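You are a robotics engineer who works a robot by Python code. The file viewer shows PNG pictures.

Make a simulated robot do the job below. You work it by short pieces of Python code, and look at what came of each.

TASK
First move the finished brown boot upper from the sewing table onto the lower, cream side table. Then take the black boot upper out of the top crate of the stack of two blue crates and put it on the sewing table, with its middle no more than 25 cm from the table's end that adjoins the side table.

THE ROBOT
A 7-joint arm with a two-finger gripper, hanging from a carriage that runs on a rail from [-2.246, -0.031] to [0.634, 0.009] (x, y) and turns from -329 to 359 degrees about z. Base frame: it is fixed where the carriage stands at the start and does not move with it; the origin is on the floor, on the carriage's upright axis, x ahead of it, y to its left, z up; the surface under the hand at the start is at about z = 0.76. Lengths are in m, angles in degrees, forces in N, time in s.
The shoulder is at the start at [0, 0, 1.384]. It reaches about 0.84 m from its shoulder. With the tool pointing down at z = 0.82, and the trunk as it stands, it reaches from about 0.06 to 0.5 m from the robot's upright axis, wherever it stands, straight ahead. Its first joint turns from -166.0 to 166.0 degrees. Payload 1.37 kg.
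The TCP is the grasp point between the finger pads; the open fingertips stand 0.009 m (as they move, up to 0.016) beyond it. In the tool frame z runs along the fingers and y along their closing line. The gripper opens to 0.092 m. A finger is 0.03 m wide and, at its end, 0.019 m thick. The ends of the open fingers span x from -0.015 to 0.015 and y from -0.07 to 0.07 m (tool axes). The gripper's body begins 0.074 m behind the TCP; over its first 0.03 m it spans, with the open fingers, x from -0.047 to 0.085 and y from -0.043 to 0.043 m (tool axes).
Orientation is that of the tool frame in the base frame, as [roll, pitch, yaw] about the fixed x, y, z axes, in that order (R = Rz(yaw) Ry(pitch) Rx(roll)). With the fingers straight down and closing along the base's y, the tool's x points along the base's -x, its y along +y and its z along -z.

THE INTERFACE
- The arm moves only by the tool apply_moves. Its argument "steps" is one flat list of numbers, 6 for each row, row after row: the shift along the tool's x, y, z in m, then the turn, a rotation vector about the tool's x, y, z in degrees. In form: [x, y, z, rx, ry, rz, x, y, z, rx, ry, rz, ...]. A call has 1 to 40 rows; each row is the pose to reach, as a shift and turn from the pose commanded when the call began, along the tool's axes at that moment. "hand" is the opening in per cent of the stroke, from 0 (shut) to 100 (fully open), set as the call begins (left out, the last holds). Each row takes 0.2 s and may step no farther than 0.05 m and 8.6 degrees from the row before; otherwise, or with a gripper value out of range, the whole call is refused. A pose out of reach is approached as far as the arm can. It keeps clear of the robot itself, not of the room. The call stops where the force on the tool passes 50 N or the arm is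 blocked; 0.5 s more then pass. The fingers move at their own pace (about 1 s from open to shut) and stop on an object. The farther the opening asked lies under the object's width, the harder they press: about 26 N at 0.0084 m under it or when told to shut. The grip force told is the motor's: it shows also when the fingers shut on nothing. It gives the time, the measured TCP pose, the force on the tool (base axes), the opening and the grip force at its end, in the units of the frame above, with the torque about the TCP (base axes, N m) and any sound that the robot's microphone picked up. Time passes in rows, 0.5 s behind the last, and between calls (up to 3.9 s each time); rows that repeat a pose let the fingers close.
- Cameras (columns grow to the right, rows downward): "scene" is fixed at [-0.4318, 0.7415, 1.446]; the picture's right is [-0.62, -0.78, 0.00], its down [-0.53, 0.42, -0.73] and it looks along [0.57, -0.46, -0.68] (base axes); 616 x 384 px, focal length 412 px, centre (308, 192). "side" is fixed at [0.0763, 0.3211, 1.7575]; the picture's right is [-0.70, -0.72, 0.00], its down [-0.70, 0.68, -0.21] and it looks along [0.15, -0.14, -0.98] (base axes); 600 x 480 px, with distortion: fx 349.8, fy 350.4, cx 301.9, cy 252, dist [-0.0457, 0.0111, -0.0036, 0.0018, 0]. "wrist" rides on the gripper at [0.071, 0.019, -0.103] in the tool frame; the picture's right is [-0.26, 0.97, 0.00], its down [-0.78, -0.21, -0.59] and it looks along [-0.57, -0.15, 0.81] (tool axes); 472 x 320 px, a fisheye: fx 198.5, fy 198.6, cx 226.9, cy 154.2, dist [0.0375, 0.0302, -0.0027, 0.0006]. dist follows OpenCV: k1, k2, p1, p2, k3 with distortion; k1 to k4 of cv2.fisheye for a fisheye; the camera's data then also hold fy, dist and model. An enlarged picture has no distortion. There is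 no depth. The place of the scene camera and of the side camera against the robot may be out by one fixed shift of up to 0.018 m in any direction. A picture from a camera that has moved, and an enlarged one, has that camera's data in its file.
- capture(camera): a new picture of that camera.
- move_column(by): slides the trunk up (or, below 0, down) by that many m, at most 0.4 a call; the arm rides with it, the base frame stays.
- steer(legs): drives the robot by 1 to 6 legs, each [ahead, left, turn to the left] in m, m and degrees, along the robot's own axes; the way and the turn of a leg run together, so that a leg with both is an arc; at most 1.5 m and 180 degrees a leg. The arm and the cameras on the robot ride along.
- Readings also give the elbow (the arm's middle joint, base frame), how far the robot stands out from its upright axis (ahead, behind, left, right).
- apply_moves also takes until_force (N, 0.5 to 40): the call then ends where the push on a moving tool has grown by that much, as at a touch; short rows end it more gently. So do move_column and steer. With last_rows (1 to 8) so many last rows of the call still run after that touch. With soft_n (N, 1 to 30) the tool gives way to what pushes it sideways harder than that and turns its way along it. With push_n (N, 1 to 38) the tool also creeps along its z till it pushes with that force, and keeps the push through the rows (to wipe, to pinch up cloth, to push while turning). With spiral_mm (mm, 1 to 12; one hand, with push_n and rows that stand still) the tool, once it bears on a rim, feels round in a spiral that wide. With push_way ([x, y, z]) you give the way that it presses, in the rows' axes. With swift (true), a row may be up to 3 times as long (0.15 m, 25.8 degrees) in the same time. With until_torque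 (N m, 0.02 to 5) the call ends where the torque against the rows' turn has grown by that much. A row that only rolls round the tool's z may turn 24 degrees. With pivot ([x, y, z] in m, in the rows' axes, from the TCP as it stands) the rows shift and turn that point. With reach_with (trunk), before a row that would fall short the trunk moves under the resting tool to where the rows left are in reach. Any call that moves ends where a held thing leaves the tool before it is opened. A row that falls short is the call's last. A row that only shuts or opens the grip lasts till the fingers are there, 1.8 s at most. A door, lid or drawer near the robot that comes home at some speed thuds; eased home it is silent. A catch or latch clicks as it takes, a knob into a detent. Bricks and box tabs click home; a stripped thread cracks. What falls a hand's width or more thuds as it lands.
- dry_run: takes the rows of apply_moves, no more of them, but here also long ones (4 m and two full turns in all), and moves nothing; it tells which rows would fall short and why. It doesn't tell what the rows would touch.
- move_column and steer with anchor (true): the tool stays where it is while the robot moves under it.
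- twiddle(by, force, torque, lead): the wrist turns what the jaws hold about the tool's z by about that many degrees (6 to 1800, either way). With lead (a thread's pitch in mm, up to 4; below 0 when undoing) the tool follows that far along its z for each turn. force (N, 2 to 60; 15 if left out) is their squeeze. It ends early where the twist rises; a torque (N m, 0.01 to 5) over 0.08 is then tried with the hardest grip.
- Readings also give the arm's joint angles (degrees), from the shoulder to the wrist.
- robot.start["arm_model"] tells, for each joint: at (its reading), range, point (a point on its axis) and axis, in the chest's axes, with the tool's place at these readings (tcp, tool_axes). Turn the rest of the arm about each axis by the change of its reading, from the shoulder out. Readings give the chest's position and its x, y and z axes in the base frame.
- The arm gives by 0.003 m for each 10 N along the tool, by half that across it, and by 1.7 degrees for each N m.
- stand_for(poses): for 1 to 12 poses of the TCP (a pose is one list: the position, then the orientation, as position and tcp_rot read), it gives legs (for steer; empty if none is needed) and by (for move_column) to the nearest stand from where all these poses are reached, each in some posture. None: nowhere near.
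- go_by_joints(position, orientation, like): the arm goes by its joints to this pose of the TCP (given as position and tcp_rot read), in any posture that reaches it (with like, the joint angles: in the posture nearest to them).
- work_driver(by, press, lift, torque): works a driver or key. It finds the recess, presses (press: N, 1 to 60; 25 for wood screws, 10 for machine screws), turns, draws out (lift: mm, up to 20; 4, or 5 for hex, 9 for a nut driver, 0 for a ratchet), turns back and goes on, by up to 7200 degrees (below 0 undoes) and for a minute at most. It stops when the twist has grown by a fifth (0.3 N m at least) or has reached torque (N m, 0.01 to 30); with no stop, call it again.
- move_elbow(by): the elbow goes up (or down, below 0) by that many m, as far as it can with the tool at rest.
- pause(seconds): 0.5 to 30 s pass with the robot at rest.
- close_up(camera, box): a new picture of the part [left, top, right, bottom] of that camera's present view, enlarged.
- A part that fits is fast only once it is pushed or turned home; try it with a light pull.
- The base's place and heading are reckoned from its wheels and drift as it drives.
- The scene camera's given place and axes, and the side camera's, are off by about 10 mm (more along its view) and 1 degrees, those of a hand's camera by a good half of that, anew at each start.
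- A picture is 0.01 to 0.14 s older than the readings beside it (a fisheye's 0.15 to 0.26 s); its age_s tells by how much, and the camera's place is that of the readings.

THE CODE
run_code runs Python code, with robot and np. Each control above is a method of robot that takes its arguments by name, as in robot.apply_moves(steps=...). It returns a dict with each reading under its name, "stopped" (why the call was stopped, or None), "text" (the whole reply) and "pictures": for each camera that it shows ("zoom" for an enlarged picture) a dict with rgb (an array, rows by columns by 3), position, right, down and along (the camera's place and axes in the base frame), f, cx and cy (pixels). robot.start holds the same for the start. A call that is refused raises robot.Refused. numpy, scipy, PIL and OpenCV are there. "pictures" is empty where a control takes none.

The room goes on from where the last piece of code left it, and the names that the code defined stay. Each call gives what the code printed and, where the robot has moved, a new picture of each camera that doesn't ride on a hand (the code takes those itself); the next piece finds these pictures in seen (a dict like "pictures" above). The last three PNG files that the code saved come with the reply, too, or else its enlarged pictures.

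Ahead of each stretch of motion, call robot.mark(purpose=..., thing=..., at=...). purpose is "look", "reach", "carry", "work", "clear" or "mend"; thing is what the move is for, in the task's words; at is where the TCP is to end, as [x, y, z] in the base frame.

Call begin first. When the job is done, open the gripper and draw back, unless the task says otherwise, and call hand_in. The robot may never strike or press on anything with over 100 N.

Request:
begin()

```text
The code runs in /workdir/runs/start0.
t: 0.0
position: [0.2489, 0.2672, 1.0551]
tcp_rot: [180.0, 0.0, -180.0]
wrist_force: [-0.7, 0.2, -0.5]
moment: [-0.01, 0.01, -0.01]
width: 0.0917
grip_force: 0.0
joint angles: [-56.7, -25.8, 82.5, 58.5, 0.0, -115.2, 56.7]
elbow: [0.0448, 0.0663, 1.1881]
trunk travel left (down, up): [-0.422, 0.238]
robot x, y, heading: [-0.0046, 0.0002, 0.1]
stands out: [0.331, 0.115, 0.352, 0.14]
chest position: [-0.0001, 0.0007, 1.3824]
chest axes: [[1.0, 0.0, 0.0], [0.0, 1.0, 0.0], [0.0, 0.0, 1.0]]
at 0 s; pictures: scene, side
```

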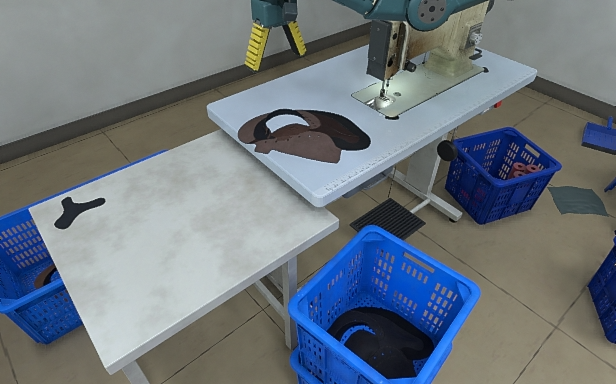

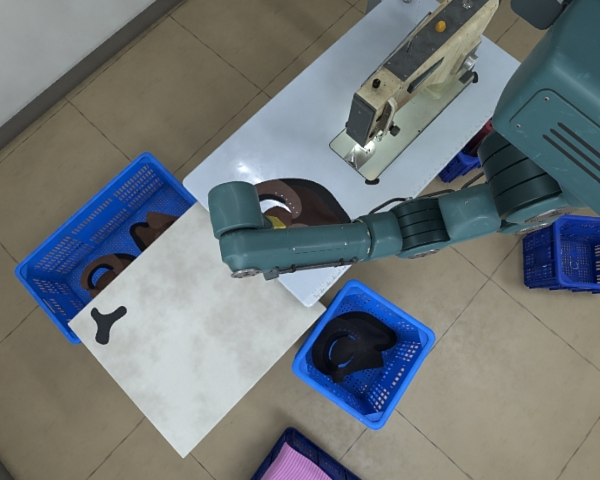

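```python
from PIL import Image
s=robot.start
print({k:v for k,v in s.items() if k not in('pictures','text')})
for k,p in s['pictures'].items(): print(k,{a:b for a,b in p.items() if a!='rgb'})
def save(p,n): Image.fromarray(p['rgb']).save(n)
z1=robot.close_up(camera='scene',box=[215,85,395,195])['pictures']['zoom']; save(z1,'a.png')
z2=robot.close_up(camera='side',box=[280,270,445,435])['pictures']['zoom']; save(z2,'b.png')
w0=robot.capture(camera='wrist')['pictures']['wrist']; save(w0,'c.png')
print({a:b for a,b in z1.items() if a!='rgb'}, z1['rgb'].shape)
print({a:b for a,b in w0.items() if a!='rgb'})
```

```text
{'stopped': None, 't': 0.0, 'position': [0.2489, 0.2672, 1.0551], 'tcp_rot': [180.0, 0.0, -180.0], 'wrist_force': [-0.7, 0.2, -0.5], 'moment': [-0.01, 0.01, -0.01], 'width': 0.0917, 'grip_force': 0.0, 'joint angles': [-56.7, -25.8, 82.5, 58.5, 0.0, -115.2, 56.7], 'elbow': [0.0448, 0.0663, 1.1881], 'trunk travel left (down, up)': [-0.422, 0.238], 'robot x, y, heading': [-0.0046, 0.0002, 0.1], 'stands out': [0.331, 0.115, 0.352, 0.14], 'chest position': [-0.0001, 0.0007, 1.3824], 'chest axes': [[1.0, 0.0, 0.0], [0.0, 1.0, 0.0], [0.0, 0.0, 1.0]], 'arm_model': {'at': [-56.72, -25.79, 82.49, 58.47, 0.0, -115.16, 56.71], 'range': [[-164.0, 164.0], [-66.0, 124.0], [-26.0, 95.0], [2.0, 147.0], [-164.0, 164.0], [-115.0, 115.0], [-172.0, 172.0]], 'point': [[0.0, 0.0, 0.0983], [0.0, 0.0, 0.0], [-0.0372, -0.0567, -0.1403], [0.0448, 0.0683, -0.1966], [0.0993, 0.1513, -0.1887], [0.2482, 0.268, -0.1045], [0.2482, 0.268, -0.1745]], 'axis': [[0.0, 0.0, -1.0], [0.836, -0.5488, 0.0], [0.836, -0.5488, 0.0], [0.836, -0.5488, 0.0], [0.4967, 0.7566, 0.4253], [0.836, -0.5488, 0.0], [0.0001, 0.0, -1.0]], 'slides': [False, False, False, False, False, False, False], 'tcp': [0.2482, 0.268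, -0.3275], 'tool_axes': [[-1.0, 0.0, -0.0001], [0.0, 1.0, 0.0], [0.0001, 0.0, -1.0]]}}
scene {'position': array([-0.4318,  0.7415,  1.446 ]), 'right': array([-0.6222, -0.7829,  0.    ]), 'down': array([-0.5339,  0.4243, -0.7313]), 'along': array([ 0.5725, -0.455 , -0.682 ]), 'f': 411.5, 'cx': 308.0, 'cy': 192.0, 'age_s': 0.107}
wrist {'position': array([0.1761, 0.2878, 1.1591]), 'right': array([ 2.603e-01,  9.655e-01, -4.000e-04]), 'down': array([ 0.7799, -0.21  ,  0.5895]), 'along': array([ 0.5692, -0.1538, -0.8078]), 'f': 198.5, 'cx': 226.9, 'cy': 154.2, 'fy': 198.6, 'dist': array([ 0.0375,  0.0302, -0.0027,  0.0006]), 'model': 'fisheye', 'age_s': 0.23}
side {'position': array([0.0763, 0.3211, 1.7575]), 'right': array([-0.6984, -0.7157,  0.    ]), 'down': array([-0.7001,  0.6832, -0.2075]), 'along': array([ 0.1485, -0.145 , -0.9782]), 'f': 349.8, 'cx': 301.9, 'cy': 252.0, 'fy': 350.4, 'dist': array([-0.0457,  0.0111, -0.0036,  0.0018,  0.    ]), 'model': 'radial', 'age_s': 0.069}
{'position': array([-0.4318,  0.7415,  1.446 ]), 'right': array([-0.6222, -0.7829,  0.    ]), 'down': array([-0.5339,  0.4243, -0.7313]), 'along': array([ 0.5725, -0.455 , -0.682 ]), 'f': 1408.2, 'cx': 318.3, 'cy': 370.0, 'age_s': 0.107} (384, 616, 3)
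{'position': array([0.1761, 0.2878, 1.1591]), 'right': array([ 2.603e-01,  9.655e-01, -4.000e-04]), 'down': array([ 0.7799, -0.21  ,  0.5895]), 'along': array([ 0.5692, -0.1538, -0.8078]), 'f': 198.5, 'cx': 226.9, 'cy': 154.2, 'fy': 198.6, 'dist': array([ 0.0375,  0.0302, -0.0027,  0.0006]), 'model': 'fisheye', 'age_s': 0.23}
at 0 s; pictures: a.png, b.png, c.png
```

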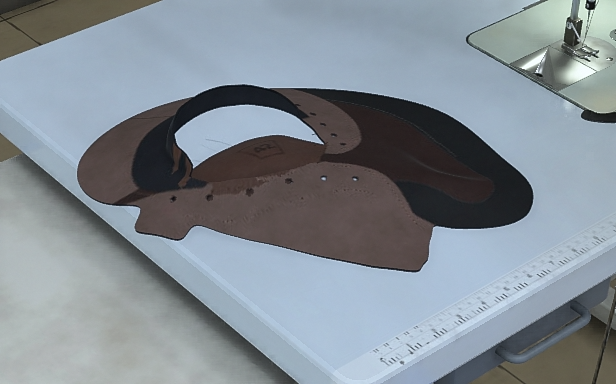

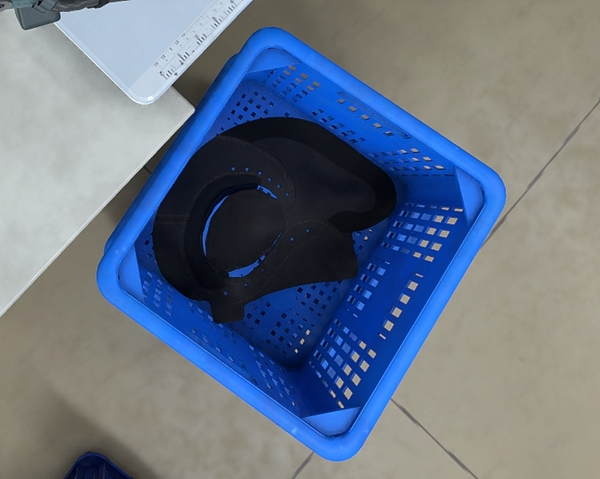

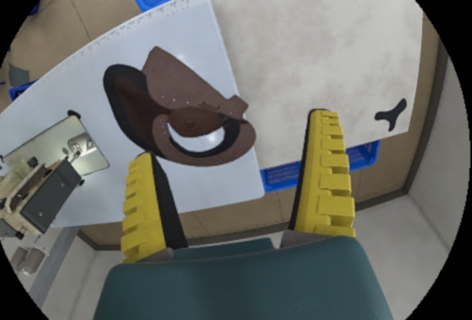

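```python
import cv2
from scipy.spatial.transform import Rotation as Rot
def ray(p,u,v):
    f=p['f']; fy=p.get('fy',f)
    K=np.array([[f,0,p['cx']],[0,fy,p['cy']],[0,0,1.]])
    pt=np.array([[[u,v]]],float)
    m=p.get('model')
    if m=='fisheye': x,y=cv2.fisheye.undistortPoints(pt,K,np.array(p['dist'],float))[0,0]
    elif m=='radial': x,y=cv2.undistortPoints(pt,K,np.array(p['dist'],float))[0,0]
    else: x,y=(u-p['cx'])/f,(v-p['cy'])/fy
    d=np.array(p['right'])*x+np.array(p['down'])*y+np.array(p['along'])
    return np.array(p['position'],float),d/np.linalg.norm(d)
def onz(p,u,v,z):
    o,d=ray(p,u,v); return o+d*(z-o[2])/d[2]
def tri(*obs):
    A=np.zeros((3,3));b=np.zeros(3);R=[]
    for p,u,v in obs:
        o,d=ray(p,u,v);M=np.eye(3)-np.outer(d,d);A+=M;b+=M@o;R.append((o,M))
    X=np.linalg.solve(A,b)
    return X.round(4),[round(float(np.linalg.norm(M@(X-o))),4) for o,M in R]
def proj(p,X):
    X=np.atleast_2d(X)-p['position']
    c=np.stack([X@p['right'],X@p['down'],X@p['along']],1)
    f=p['f']; fy=p.get('fy',f)
    K=np.array([[f,0,p['cx']],[0,fy,p['cy']],[0,0,1.]])
    m=p.get('model')
    if m=='fisheye': return cv2.fisheye.projectPoints(c[None],np.zeros(3),np.zeros(3),K,np.array(p['dist'],float))[0][0]
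    return cv2.projectPoints(c,np.zeros(3),np.zeros(3),K,np.array(p['dist'],float) if m=='radial' else np.zeros(5))[0][:,0]
S0=s['pictures']['scene'];D0=s['pictures']['side']
zw=robot.close_up(camera='wrist',box=[90,35,280,185])['pictures']['zoom']; save(zw,'a.png')
zs=robot.close_up(camera='side',box=[235,160,365,264])['pictures']['zoom']; save(zs,'b.png')
zc=robot.close_up(camera='scene',box=[230,95,333,159])['pictures']['zoom']; save(zc,'c.png')
print(zw['rgb'].shape,{a:b for a,b in zw.items() if a!='rgb'})
```

```text
(472, 472, 3) {'position': array([0.1761, 0.2878, 1.1591]), 'right': array([ 2.603e-01,  9.655e-01, -4.000e-04]), 'down': array([ 0.7799, -0.21  ,  0.5895]), 'along': array([ 0.5692, -0.1538, -0.8078]), 'f': 390.8, 'cx': 352.5, 'cy': 353.9, 'age_s': 0.23}
at 0 s; pictures: a.png, b.png, c.png
```

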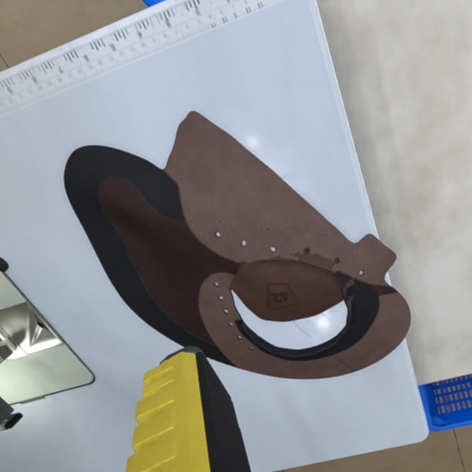

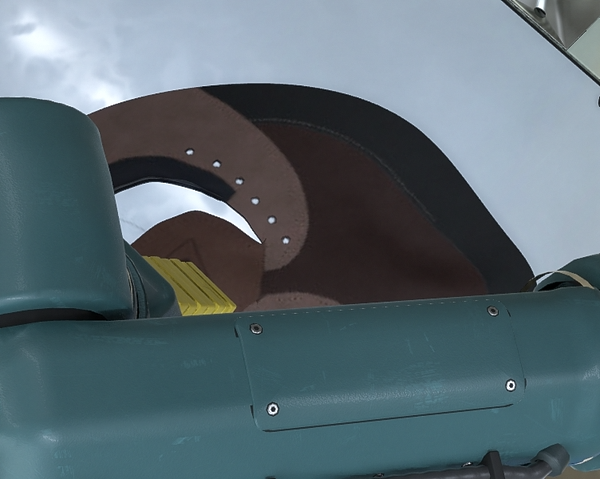

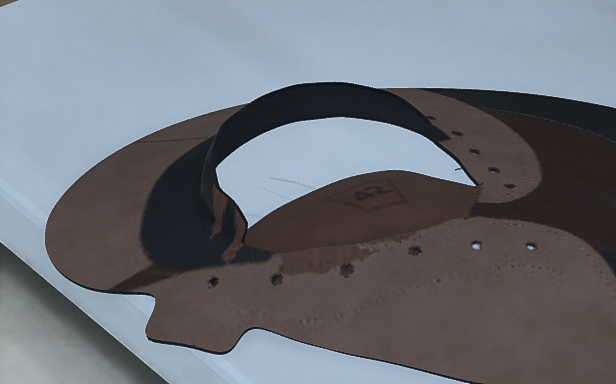

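```python
for a,b in zip([(532,246),(476,245),(415,251),(347,270),(277,280),(213,282)],[(218,234),(244,243),(274,250),(306,251),(338,261),(361,273)]):
    print('near',tri((zc,*a),(zw,*b)))
for a,b,c in zip([(286,240),(272,220),(255,201),(239,181),(217,164),(190,152)],[(216,284),(220,297),(225,311),(231,324),(240,337),(252,348)],[(509,186),(493,170),(474,152),(458,134),(432,118),None]):
    print('far',tri((zs,*a),(zw,*b)), tri((zs,*a),(zc,*c)) if c else '', tri((zw,*b),(zc,*c)) if c else '')
print('corner flap',tri((z1,420,271),(zw,192,111)))
print('tab',tri((z1,136,231),(zw,396,257)),tri((z1,183,239),(zw,369,234)))
# table corners
print('sew near corner',tri((S0,318,199),(D0,308,306)))
print('sew far corner',tri((S0,207,106),(D0,183,181)),tri((S0,207,106),(zw,427,438)))
print('side corners',tri((S0,339,220),(D0,326,309)),tri((S0,107,368),(D0,184,458)),tri((S0,29,208),(D0,68,323)))
print('crate',tri((S0,371,226),(D0,352,280)),tri((S0,480,290),(D0,435,335)),tri((S0,289,306),(D0,292,369)))
a=robot.close_up(camera='scene',box=[275,215,495,384])['pictures']['zoom']; zk=a
def br(p,n,g=0.5): Image.fromarray((255*(p['rgb']/255.)**g).astype('uint8')).save(n)
br(zk,'a.png',0.6)
zk2=robot.close_up(camera='scene',box=[315,295,445,384])['pictures']['zoom']; br(zk2,'b.png')
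zk3=robot.close_up(camera='side',box=[300,300,410,388])['pictures']['zoom']; br(zk3,'c.png')
```

```text
near (array([0.2672, 0.1396, 0.7967]), [0.0068, 0.0068])
near (array([0.2817, 0.1599, 0.7976]), [0.0072, 0.0072])
near (array([0.2965, 0.1837, 0.7957]), [0.0069, 0.0069])
near (array([0.3081, 0.2124, 0.7907]), [0.0078, 0.0078])
near (array([0.3289, 0.2378, 0.7838]), [0.007, 0.007])
near (array([0.3515, 0.2569, 0.7776]), [0.008, 0.008])
far (array([0.3159, 0.1045, 0.7884]), [0.0024, 0.0024]) (array([0.3226, 0.109 , 0.785 ]), [0.0056, 0.0056]) (array([0.3149, 0.1133, 0.7932]), [0.0075, 0.0075])
far (array([0.332 , 0.1008, 0.7862]), [0.0027, 0.0027]) (array([0.3384, 0.106 , 0.7845]), [0.0056, 0.0056]) (array([0.3297, 0.1107, 0.7933]), [0.0077, 0.0077])
far (array([0.3477, 0.1002, 0.7894]), [0.0029, 0.0029]) (array([0.3546, 0.1051, 0.786 ]), [0.0054, 0.0054]) (array([0.3463, 0.1087, 0.7939]), [0.0079, 0.0079])
far (array([0.3659, 0.0974, 0.7858]), [0.0025, 0.0025]) (array([0.3707, 0.1029, 0.7872]), [0.0048, 0.0048]) (array([0.3622, 0.1071, 0.7948]), [0.0069, 0.0069])
far (array([0.3846, 0.0995, 0.7852]), [0.0022, 0.0022]) (array([0.3883, 0.1053, 0.7884]), [0.0048, 0.0048]) (array([0.3804, 0.1091, 0.7951]), [0.0066, 0.0066])
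far (array([0.4033, 0.1058, 0.7836]), [0.0022, 0.0022])  
corner flap (array([0.1717, 0.1552, 0.7713]), [0.0064, 0.0064])
tab (array([0.3491, 0.2956, 0.7649]), [0.0076, 0.0076]) (array([0.3159, 0.2738, 0.7676]), [0.007, 0.007])
sew near corner (array([0.1079, 0.2743, 0.7579]), [0.0059, 0.0059])
sew far corner (array([0.643 , 0.2843, 0.7632]), [0.0055, 0.0055]) (array([0.6542, 0.2813, 0.7526]), [0.0062, 0.0062])
side corners (array([0.0659, 0.2391, 0.6959]), [0.0064, 0.0064]) (array([0.0471, 0.8182, 0.7057]), [0.005, 0.005]) (array([0.5751, 0.8318, 0.7062]), [0.0067, 0.0067])
crate (array([0.0731, 0.0981, 0.5716]), [0.0091, 0.0091]) (array([-0.2481,  0.0325,  0.567 ]), [0.0106, 0.0106]) (array([0.0048, 0.444 , 0.5866]), [0.0061, 0.0061])
at 0 s; pictures: a.png, b.png, c.png
```

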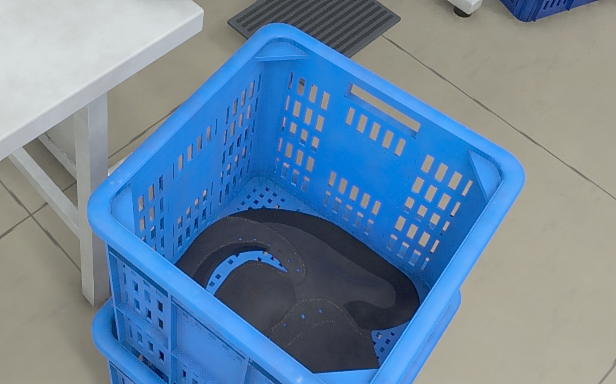

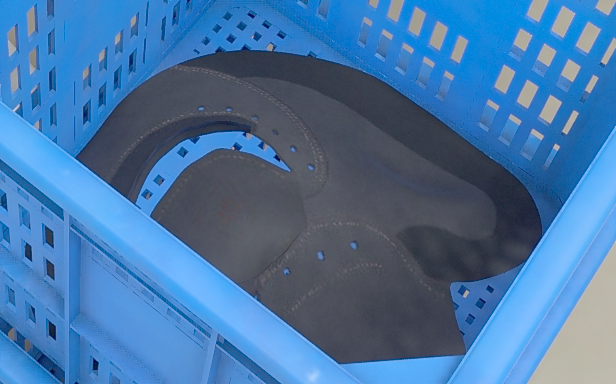

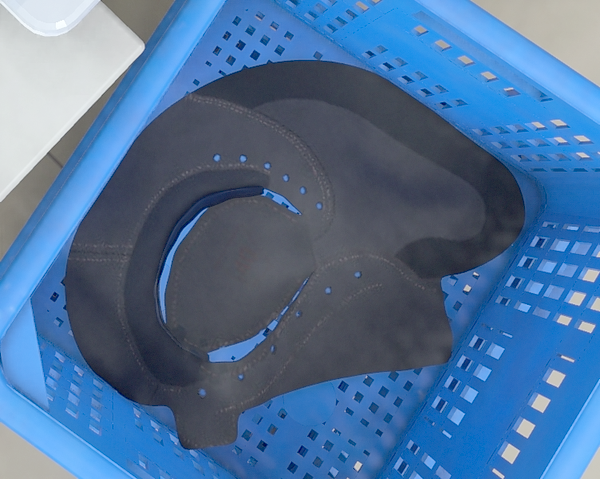

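```python
zf=robot.close_up(camera='scene',box=[215,0,339,77])['pictures']['zoom']; save(zf,'a.png')
zwf=robot.close_up(camera='wrist',box=[100,60,380,280])['pictures']['zoom']; Image.fromarray(zwf['rgb']).resize((944,944),Image.BICUBIC).save('b.png')
Image.fromarray(w0['rgb']).resize((1416,960),Image.BICUBIC).save('c.png')
```

```text
at 0 s; pictures: a.png, b.png, c.png
```

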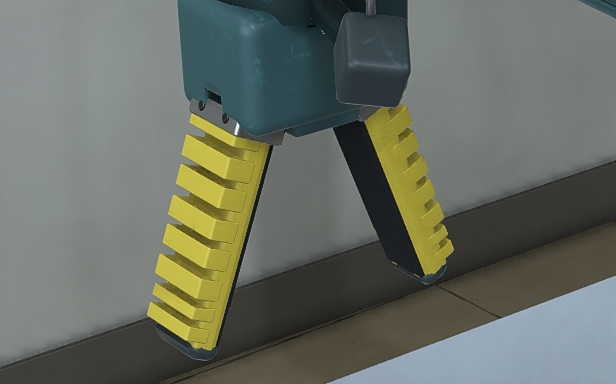

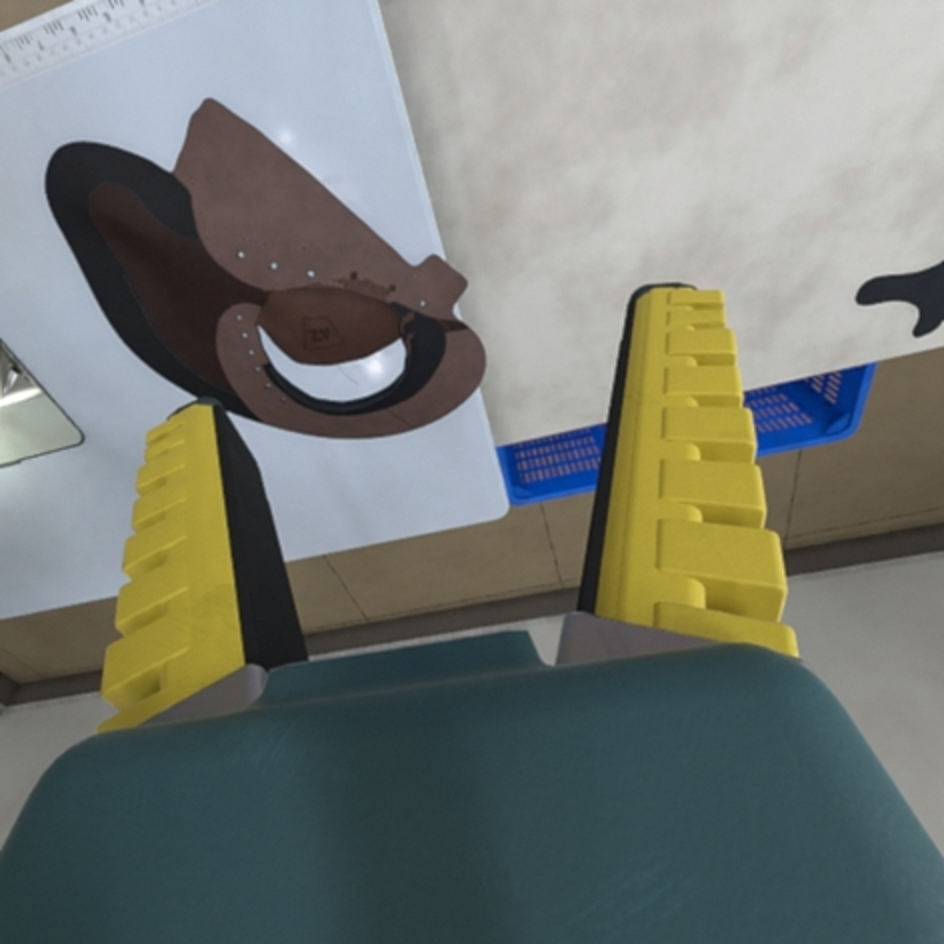

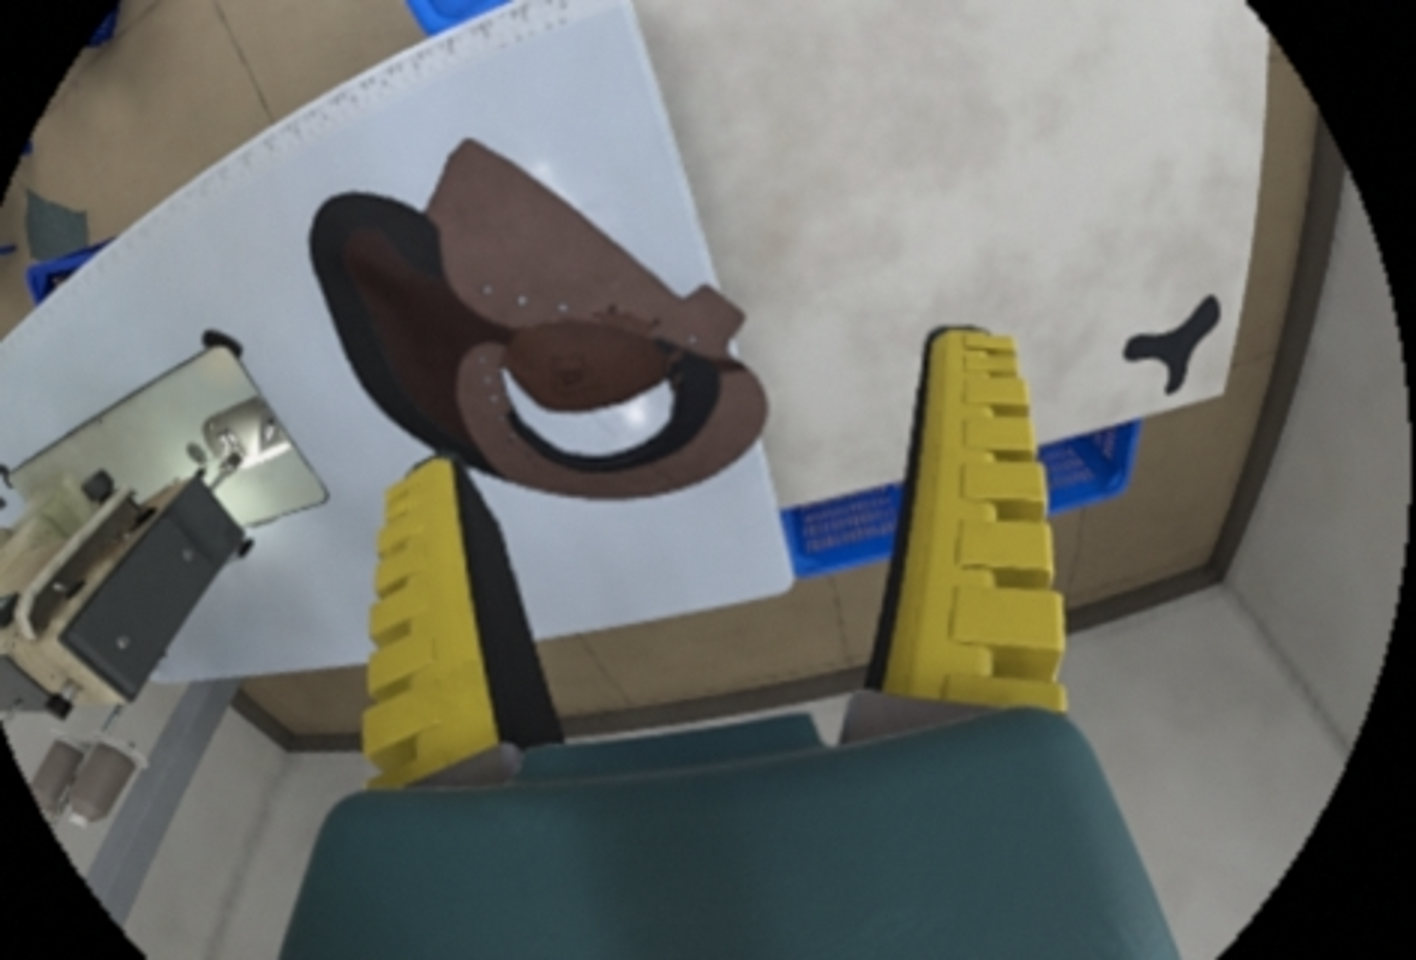

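```python
from PIL import ImageDraw
def patches(cam,pts,name,half=12,sz=288):
    out=[];ims=[]
    for (u,v) in pts:
        W,H=(616,384) if cam=='scene' else ((600,480) if cam=='side' else (472,320))
        bw,bh=W/6,H/6
        if cam=='wrist': bh=bw
        l=int(np.clip(u-bw/2,0,W-bw-1));t=int(np.clip(v-bh/2,0,H-bh-1))
        z=robot.close_up(camera=cam,box=[l,t,l+int(bw),t+int(bh)])['pictures']['zoom']
        base={'scene':S0,'side':D0}.get(cam) or robot.capture(camera='wrist')['pictures']['wrist']
        o,d=ray(base,u,v); c=proj(z,o+d)[0]
        x0=int(round(c[0]-72));y0=int(round(c[1]-72))
        im=Image.fromarray(z['rgb']).crop((x0,y0,x0+144,y0+144)).resize((288,288),Image.BICUBIC)
        i=len(out); ox=(i%4)*288; oy=(i//4)*288
        q={k:z[k] for k in('position','right','down','along')}; q['f']=z['f']*2; q['cx']=(z['cx']-x0)*2+ox; q['cy']=(z['cy']-y0)*2+oy
        out.append(q); ims.append((im,ox,oy))
    M=Image.new('RGB',(288*4,288*((len(pts)+3)//4)))
    for im,ox,oy in ims: M.paste(im,(ox,oy))
    M.save(name); return out
PS=patches('scene',[(339,220),(107,368),(29,208),(318,199),(207,106),(351,95),(391,117),(100,201),(536,70),(60,224),(486,69),(384,97)],'a.png')
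PD=patches('side',[(326,309),(184,458),(68,323),(308,306),(183,181),(329,145),(371,181),(123,311),(520,62),(102,340),(474,77),(362,152)],'b.png')
```

```text
at 0 s; pictures: a.png, b.png
```

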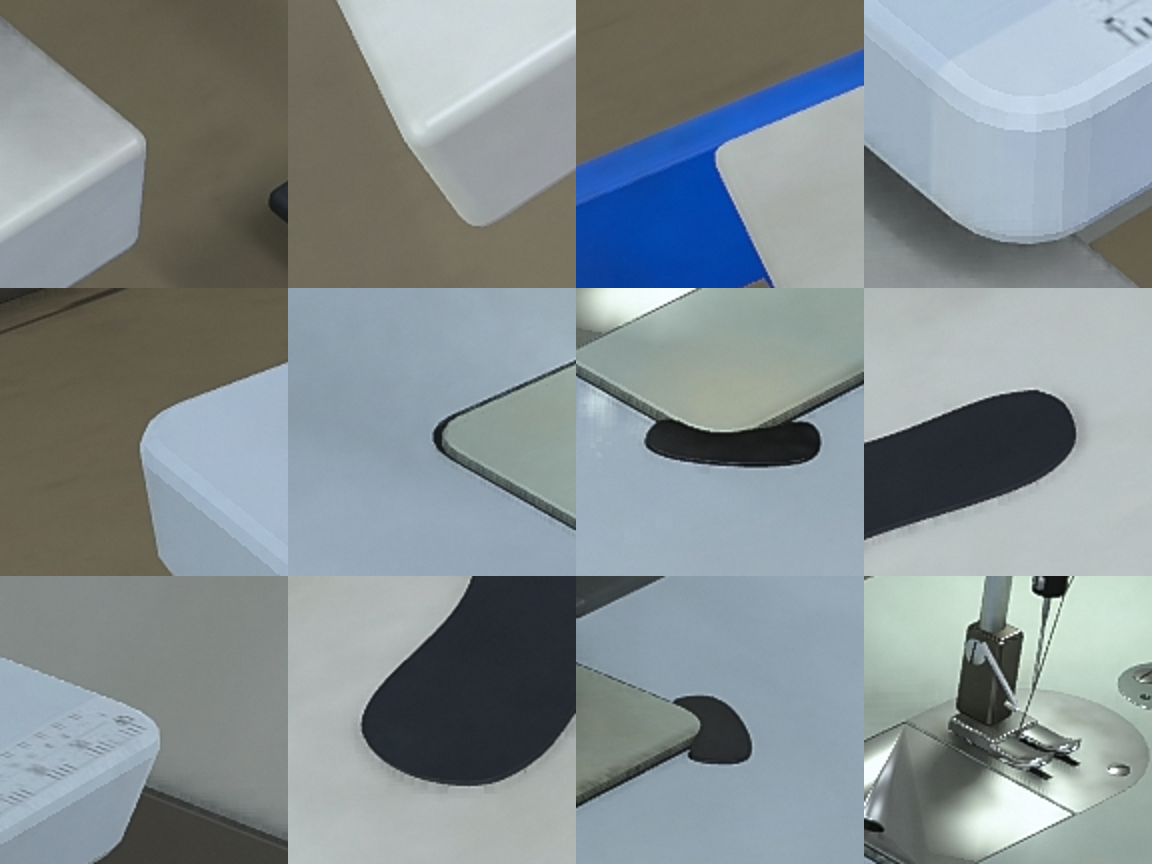

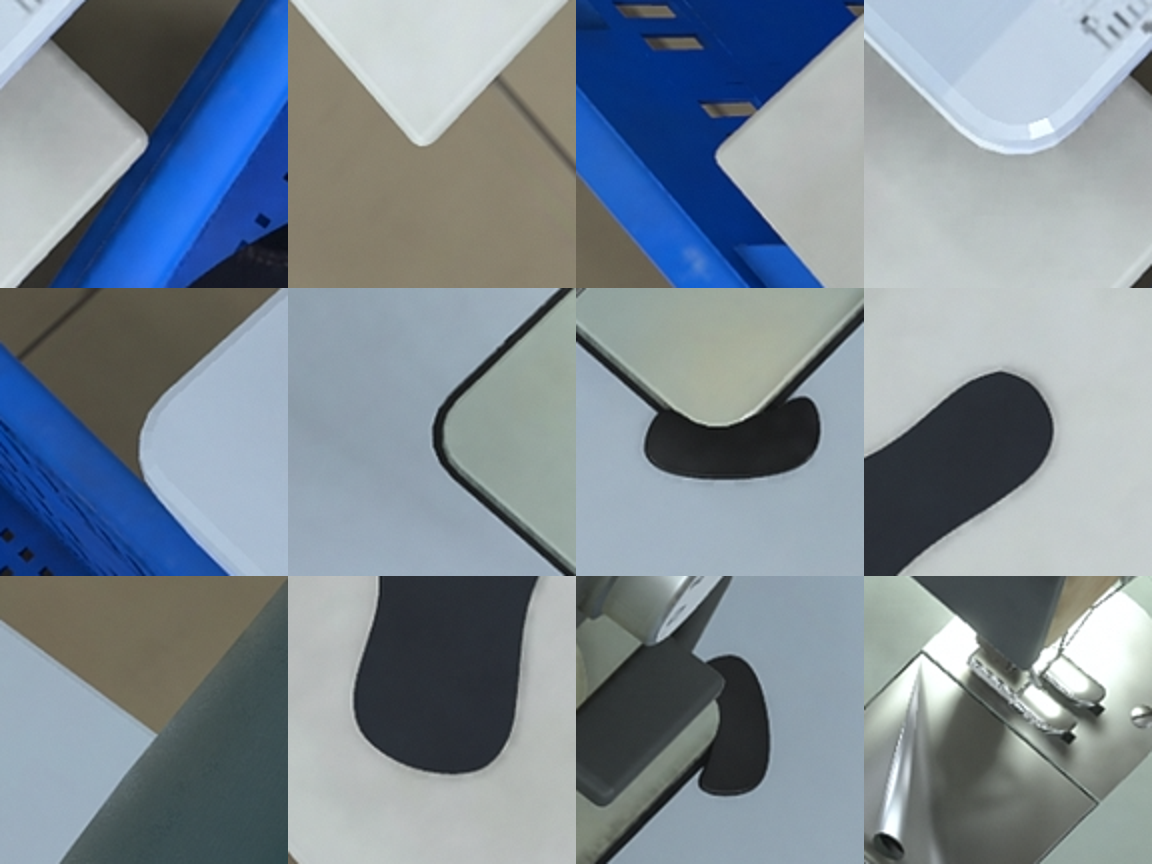

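```python
from scipy.optimize import least_squares
# observation: (cam, pic, u, v)
T={}
T['c1']=[('s',PS[0],139,141),('d',PD[0],141,143)]
T['c2']=[('s',PS[1],418,136),('d',PD[1],423,139)]
T['c3']=[('s',PS[2],720,151),('d',PD[2],721,156),('w',w0,1223/3-.3,394/3-.3)]
T['s1']=[('s',PS[3],1030,112),('d',PD[3],1015,141)]
T['s2']=[('s',PS[4],149,428),('d',PD[4],150,447),('w',zw,425,437)]
T['b1']=[('s',PS[5],445,432),('d',PD[5],445,432),('w',zw,92,380)]
T['b2']=[('s',PS[6],722,431),('d',PD[6],718,426)]
T['y1']=[('s',PS[7],1025,432),('d',PD[7],1000,425)]
T['y2']=[('s',PS[9],445,725),('d',PD[9],435,700)]
T['b3']=[('s',PS[10],722,730),('d',PD[10],742,725)]
T['sc']=[('s',PS[11],1118,770),('d',PD[11],1142,716)]
T['pl']=[('s',PS[11],1075,814),('d',PD[11],1098,803)]
for i,(a,b) in enumerate(zip([(532,246),(476,245),(415,251),(347,270),(277,280),(213,282)],[(218,234),(244,243),(274,250),(306,251),(338,261),(361,273)])):
    T['n%d'%i]=[('s',zc,*a),('w',zw,*b)]
for i,(a,b,c) in enumerate(zip([(286,240),(272,220),(255,201),(239,181),(217,164),(190,152)],[(216,284),(220,297),(225,311),(231,324),(240,337),(252,348)],[(509,186),(493,170),(474,152),(458,134),(432,118),None])):
    T['f%d'%i]=[('d',zs,*a),('w',zw,*b)]+([('s',zc,*c)] if c else [])
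for i,(a,b) in enumerate(zip([(354,245),(321,256),(287,271),(311,167),(293,149),(229,109),(201,109)],[(358,274),(328,290),(299,314),(319,205),(303,190),(243,159),(217,158)])):
    T['k%d'%i]=[('s',zk2,*a),('d',zk3,*b)]
def corr(p,c):
    R=Rot.from_rotvec(c[3:6]).as_matrix(); q=dict(p)
    q['position']=np.array(p['position'])+c[:3]
    for k in('right','down','along'): q[k]=R@np.array(p[k])
    return q
tcp0=np.array(s['position'])
known=[('s',zf,212,358,tcp0+[-0.013,0.049,-0.008]),('s',zf,430,283,tcp0+[-0.013,-0.049,-0.008]),('s',zf,393,264,tcp0+[0.013,-0.049,-0.008])]
RAY={k:[(c,*ray(p,u,v)) for c,p,u,v in o] for k,o in T.items()}
def solve(x):
    C={'s':x[:6].copy(),'d':x[6:12].copy(),'w':x[12:18].copy()}
    C['s'][:3]+=x[18:21];C['d'][:3]+=x[18:21]
    Rm={k:Rot.from_rotvec(v[3:]).as_matrix() for k,v in C.items()}
    P={};res=[]
    for k,o in RAY.items():
        A=np.zeros((3,3));b=np.zeros(3);L=[]
        for c,o_,d in o:
            o2=o_+C[c][:3];d2=Rm[c]@d;M=np.eye(3)-np.outer(d2,d2);A+=M;b+=M@o2;L.append((o2,M))
        X=np.linalg.solve(A,b);P[k]=X
        for o2,M in L: res+=list(M@(X-o2)/0.001)
    for c,p,u,v,X in known:
        o,d=ray(corr(p,C[c]),u,v);res+=list((np.eye(3)-np.outer(d,d))@(X-o)/0.003)
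    zs_=[P[k][2] for k in('c1','c2','c3','y1','y2')];res+=list((np.array(zs_)-np.mean(zs_))/0.002)
    zs_=[P[k][2] for k in('s1','s2','b3')];res+=list((np.array(zs_)-np.mean(zs_))/0.002)+[(np.mean(zs_)-0.76)/0.004]
    sig=np.array([.006]*3+[.012]*3+[.006]*3+[.012]*3+[.003]*3+[.007]*3+[.009]*3)
    return np.array(res+list(x/sig)),P,C
r=least_squares(lambda x:solve(x)[0],np.zeros(21),x_scale=0.01)
res,P,C=solve(r.x);print(r.cost,len(res));print({k:v.round(4) for k,v in C.items()})
for k,v in P.items(): print(k,v.round(4))
cs=lambda p:corr(p,C['s']);cd=lambda p:corr(p,C['d']);cw=lambda p:corr(p,C['w'])
```

```text
21.74055467051279 249
{'s': array([-0.0048, -0.0047, -0.0041, -0.011 ,  0.0083,  0.0006]), 'd': array([-0.0089, -0.0108, -0.013 ,  0.0063, -0.0069,  0.0012]), 'w': array([-0.0002, -0.002 , -0.0005,  0.0061,  0.0028,  0.0017])}
c1 [0.0609 0.2309 0.6922]
c2 [0.045  0.8114 0.692 ]
c3 [0.5701 0.8261 0.692 ]
s1 [0.1003 0.2636 0.7622]
s2 [0.6292 0.2779 0.7611]
b1 [ 0.4033 -0.1249  0.7632]
b2 [ 0.2353 -0.1291  0.7635]
y1 [0.4828 0.6745 0.6962]
y2 [0.4646 0.7765 0.6904]
b3 [ 0.2427 -0.6342  0.7623]
sc [ 0.2946 -0.2023  0.7635]
pl [ 0.2859 -0.1766  0.7638]
n0 [0.2648 0.1305 0.788 ]
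n1 [0.279  0.1516 0.7897]
n2 [0.2931 0.1764 0.7891]
n3 [0.3039 0.206  0.7853]
n4 [0.3235 0.2322 0.78  ]
n5 [0.3453 0.2518 0.7749]
f0 [0.3143 0.1027 0.7829]
f1 [0.3298 0.0997 0.7825]
f2 [0.346  0.0986 0.784 ]
f3 [0.3623 0.0969 0.7848]
f4 [0.3801 0.0994 0.7857]
f5 [0.3993 0.1056 0.7831]
k0 [-0.1674  0.2059  0.3263]
k1 [-0.1598  0.2297  0.3289]
k2 [-0.1553  0.2574  0.3366]
k3 [-0.1131  0.1912  0.3313]
k4 [-0.0971  0.1922  0.3333]
k5 [-0.0506  0.2081  0.3382]
k6 [-0.0371  0.221   0.3335]
at 0 s; pictures: none, as the robot has not moved
```

```python
def up(p,k):
    q=dict(p);q['f']=p['f']*k;q['cx']=(p['cx']+.5)*k-.5;q['cy']=(p['cy']+.5)*k-.5
    if 'fy' in p:q['fy']=p['fy']*k
    h,w=p['rgb'].shape[:2];q['rgb']=np.array(Image.fromarray(p['rgb']).resize((w*k,h*k),Image.BICUBIC));return q
zc2=up(zc,2);br(zc2,'a.png',0.45)
zw2=up(robot.close_up(camera='wrist',box=[160,90,250,180])['pictures']['zoom'],2);br(zw2,'b.png',0.45)
zs2=up(zs,2);br(zs2,'c.png',0.45)
```

```text
at 0 s; pictures: a.png, b.png, c.png
```

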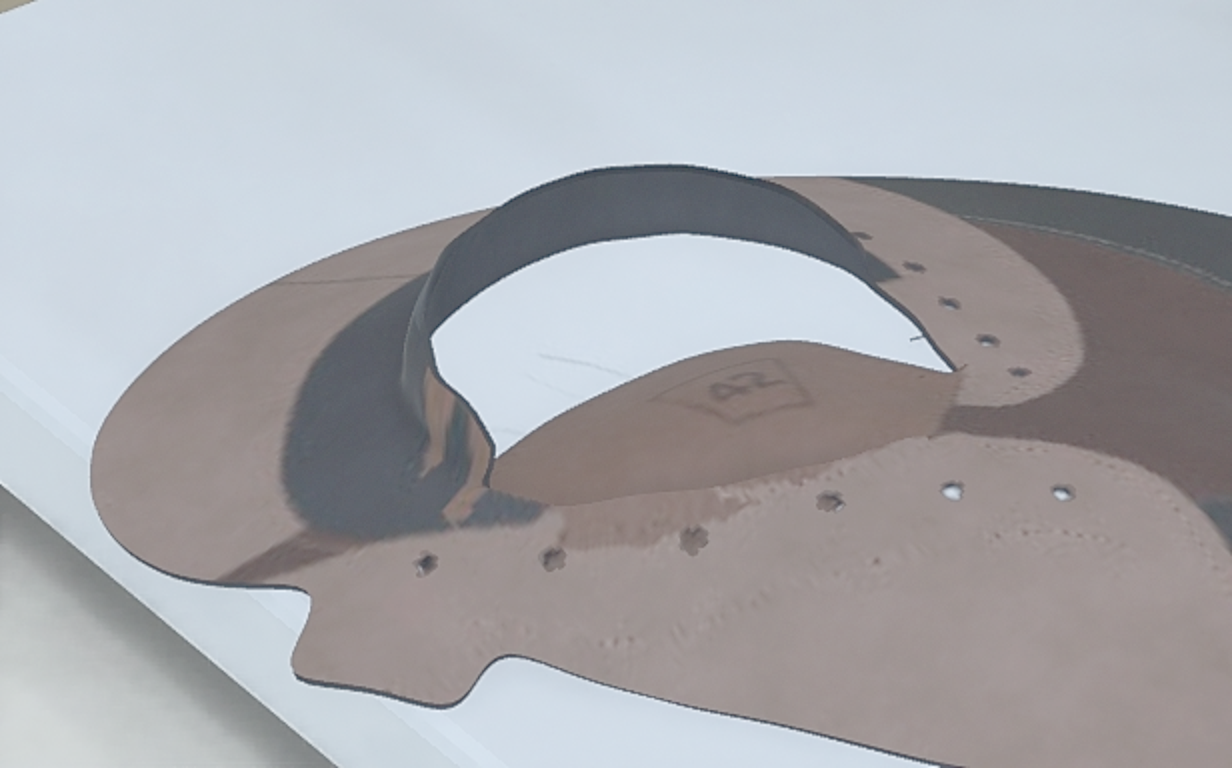

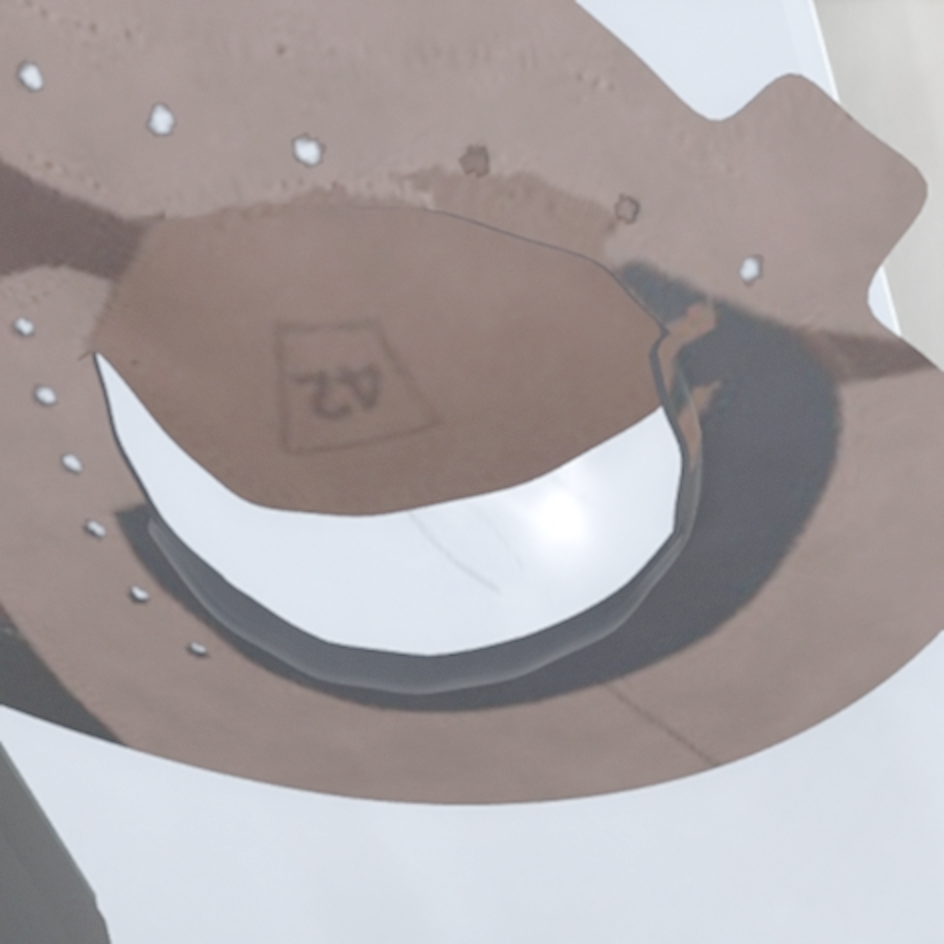

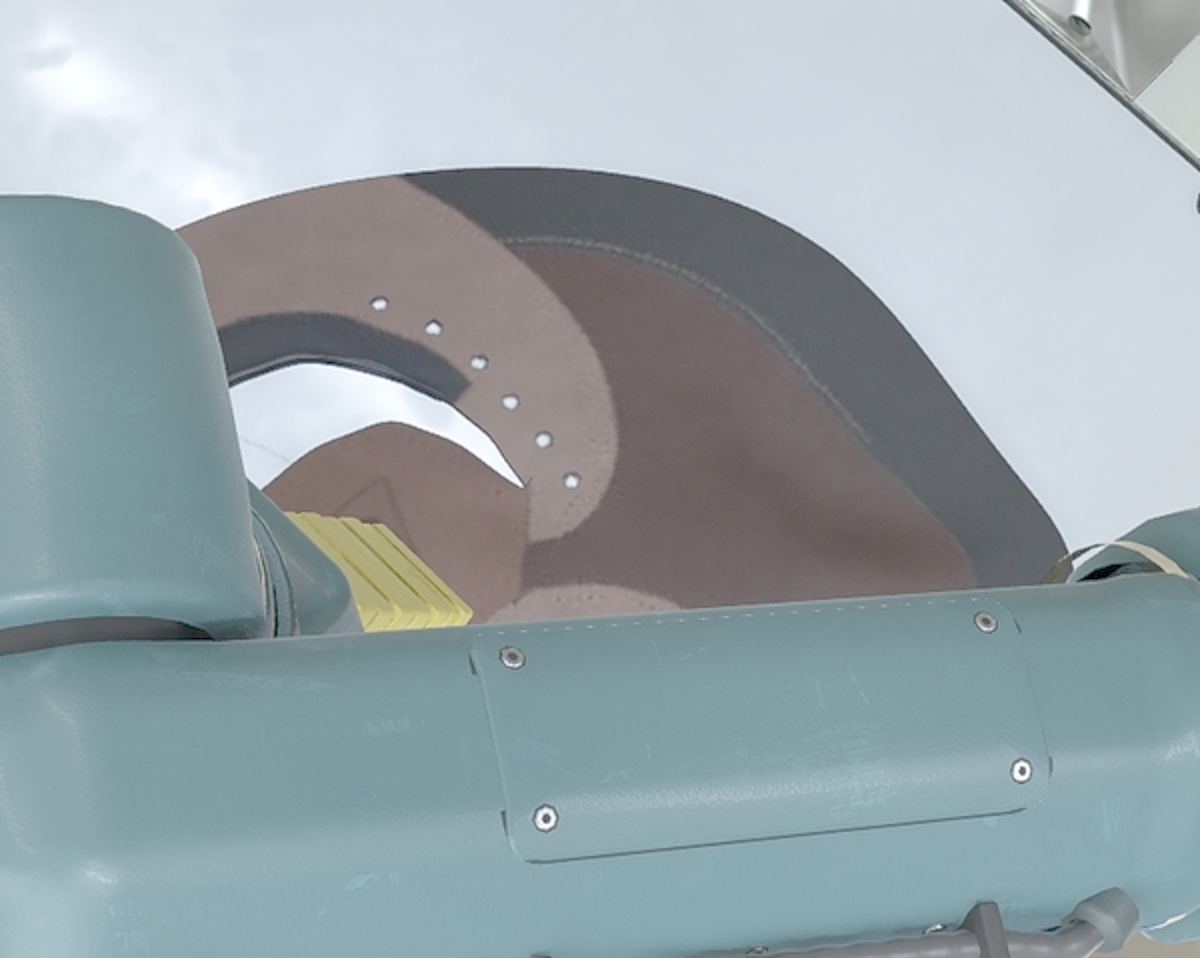

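```python
def dens(pl,n=12):
    pl=np.array(pl,float);return np.concatenate([np.linspace(a,b,n,endpoint=False) for a,b in zip(pl[:-1],pl[1:])])
def match(p1,pl1,p2,pl2):
    D=dens(pl2);out=[]
    for a in pl1:
        rs=[tri((p1,*a),(p2,*b)) for b in D]
        e=np.array([r[1][0] for r in rs]);i=e.argmin();print(a,D[i].round(),rs[i]);out.append(rs[i][0])
    return np.array(out)
top_s=[(865,255),(830,218),(790,190),(740,173),(680,165),(610,170),(550,184),(500,208),(450,245),(432,280),(430,335),(440,380),(480,420),(493,460)]
top_w=[(150,530),(185,585),(240,640),(320,680),(420,695),(520,677),(610,635),(660,580),(685,535),(685,450),(655,360),(665,330)]
print('top');top=match(cs(zc2),top_s,cw(zw2),top_w)
low_s=[(860,275),(820,255),(760,240),(685,234),(590,243),(520,270),(470,303),(435,335)]
low_w=[(155,510),(180,545),(235,590),(330,640),(430,655),(520,640),(610,595),(672,535)]
print('low');low=match(cs(zc2),low_s,cw(zw2),low_w)
print('tongue');match(cs(zc2),[(900,362),(800,341),(700,353),(600,393),(530,432)],cw(zw2),[(98,355),(160,430),(240,497),(360,516),(450,503),(530,483),(660,408)])
print('seam',tri((cs(zc2),275,284),(cw(zw2),718,764)),tri((cs(zc2),415,276),(cw(zw2),607,685)))
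ol=[(192,111),(165,168),(100,145),(65,180),(90,245),(140,320),(220,362),(300,379),(370,362),(410,320),(396,257),(369,234),(280,180)]
OB=np.array([onz(cw(zw),*a,0.763) for a in ol]);print(OB.round(3))
```

```text
top
(865, 255) [150. 530.] (array([0.3595, 0.1143, 0.7969]), [0.0001, 0.0001])
(830, 218) [176. 571.] (array([0.3658, 0.1199, 0.8062]), [0.0002, 0.0002])
(790, 190) [212. 612.] (array([0.3743, 0.1255, 0.8118]), [0.0, 0.0])
(740, 173) [260. 650.] (array([0.3848, 0.1324, 0.8139]), [0.0001, 0.0001])
(680, 165) [320. 680.] (array([0.3952, 0.1423, 0.8146]), [0.0002, 0.0002])
(610, 170) [403. 692.] (array([0.4017, 0.1587, 0.8162]), [0.0002, 0.0002])
(550, 184) [470. 686.] (array([0.4038, 0.1738, 0.8169]), [0.0004, 0.0004])
(500, 208) [535. 670.] (array([0.4042, 0.1881, 0.8155]), [0.0002, 0.0002])
(450, 245) [685. 500.] (array([0.3518, 0.236 , 0.8503]), [0.0001, 0.0001])
(432, 280) [635. 608.] (array([0.3994, 0.2115, 0.8074]), [0.0, 0.0])
(430, 335) [602. 638.] (array([0.431 , 0.1932, 0.7682]), [0.0001, 0.0001])
(440, 380) [572. 652.] (array([0.4543, 0.1766, 0.7359]), [0.0, 0.0])
(480, 420) [662. 382.] (array([0.3516, 0.2311, 0.8023]), [0.0001, 0.0001])
(493, 460) [487. 683.] (array([0.5073, 0.1279, 0.6615]), [0.0, 0.0])
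low
(860, 275) [161. 519.] (array([0.3604, 0.1151, 0.7912]), [0.0001, 0.0001])
(820, 255) [198. 560.] (array([0.3714, 0.1191, 0.7927]), [0.0002, 0.0002])
(760, 240) [251. 598.] (array([0.3834, 0.1274, 0.7941]), [0.0004, 0.0004])
(685, 234) [330. 640.] (array([0.3994, 0.1389, 0.7921]), [0.0002, 0.0002])
(590, 243) [430. 655.] (array([0.4091, 0.1598, 0.7926]), [0.0001, 0.0001])
(520, 270) [512. 641.] (array([0.4114, 0.1787, 0.7911]), [0.0002, 0.0002])
(470, 303) [580. 610.] (array([0.4076, 0.1959, 0.7906]), [0.0002, 0.0002])
(435, 335) [636. 570.] (array([0.3998, 0.2113, 0.7918]), [0.0001, 0.0001])
tongue
(900, 362) [150. 418.] (array([0.3436, 0.1161, 0.7757]), [0.0001, 0.0001])
(800, 341) [240. 497.] (array([0.3695, 0.1261, 0.772 ]), [0.0003, 0.0003])
(700, 353) [350. 514.] (array([0.3805, 0.1483, 0.7717]), [0.0002, 0.0002])
(600, 393) [470. 498.] (array([0.385 , 0.1752, 0.7687]), [0.0, 0.0])
(530, 432) [562. 464.] (array([0.3819, 0.1982, 0.7688]), [0.0003, 0.0003])
seam (array([0.4768, 0.2094, 0.7659]), [0.0006, 0.0006]) (array([0.434 , 0.1942, 0.7839]), [0.0003, 0.0003])
[[ 0.167  0.147  0.763]
 [ 0.202  0.101  0.763]
 [ 0.17   0.055  0.763]
 [ 0.187  0.005  0.763]
 [ 0.247 -0.013  0.763]
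 [ 0.34  -0.014  0.763]
 [ 0.421  0.049  0.763]
 [ 0.474  0.137  0.763]
 [ 0.471  0.232  0.763]
 [ 0.423  0.292  0.763]
 [ 0.342  0.291  0.763]
 [ 0.311  0.269  0.763]
 [ 0.239  0.2    0.763]]
at 0 s; pictures: none, as the robot has not moved
```

```python
k1=up(robot.close_up(camera='scene',box=[305,290,408,354])['pictures']['zoom'],2)
k2=up(robot.close_up(camera='side',box=[295,310,395,390])['pictures']['zoom'],2)
def br2(p,n,hi=70): Image.fromarray((255*np.clip(p['rgb']/hi,0,1)**0.8).astype('uint8')).save(n)
br2(k1,'a.png');br2(k2,'b.png')
def Rdown(xh):  # tool x heading in degrees, fingers down
    a=np.radians(xh);x=np.array([np.cos(a),np.sin(a),0]);z=np.array([0,0,-1.]);return np.stack([x,np.cross(z,x),z],1)
def rpy(R): return list(Rot.from_matrix(R).as_euler('xyz',degrees=True))
for poses in ([[0.405,0.16,0.807]+rpy(Rdown(255))],[[0.405,0.16,0.807]+rpy(Rdown(255)),[0.30,0.44,0.74]+rpy(Rdown(180))],[[0.405,0.16,0.807]+rpy(Rdown(255)),[0.35,0.52,0.74]+rpy(Rdown(255))],[[-0.05,0.27,0.35]+rpy(Rdown(230))]):
    print(robot.stand_for(poses=poses)['text'])
```

```text
legs: []
by: -0.2
legs: [[0.2116, 0.0029, 0.0]]
by: -0.2
legs: [[0.2866, 0.0039, 0.0]]
by: -0.2
legs: []
by: -0.4
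at 0 s; pictures: scene, side, a.png, b.png
```

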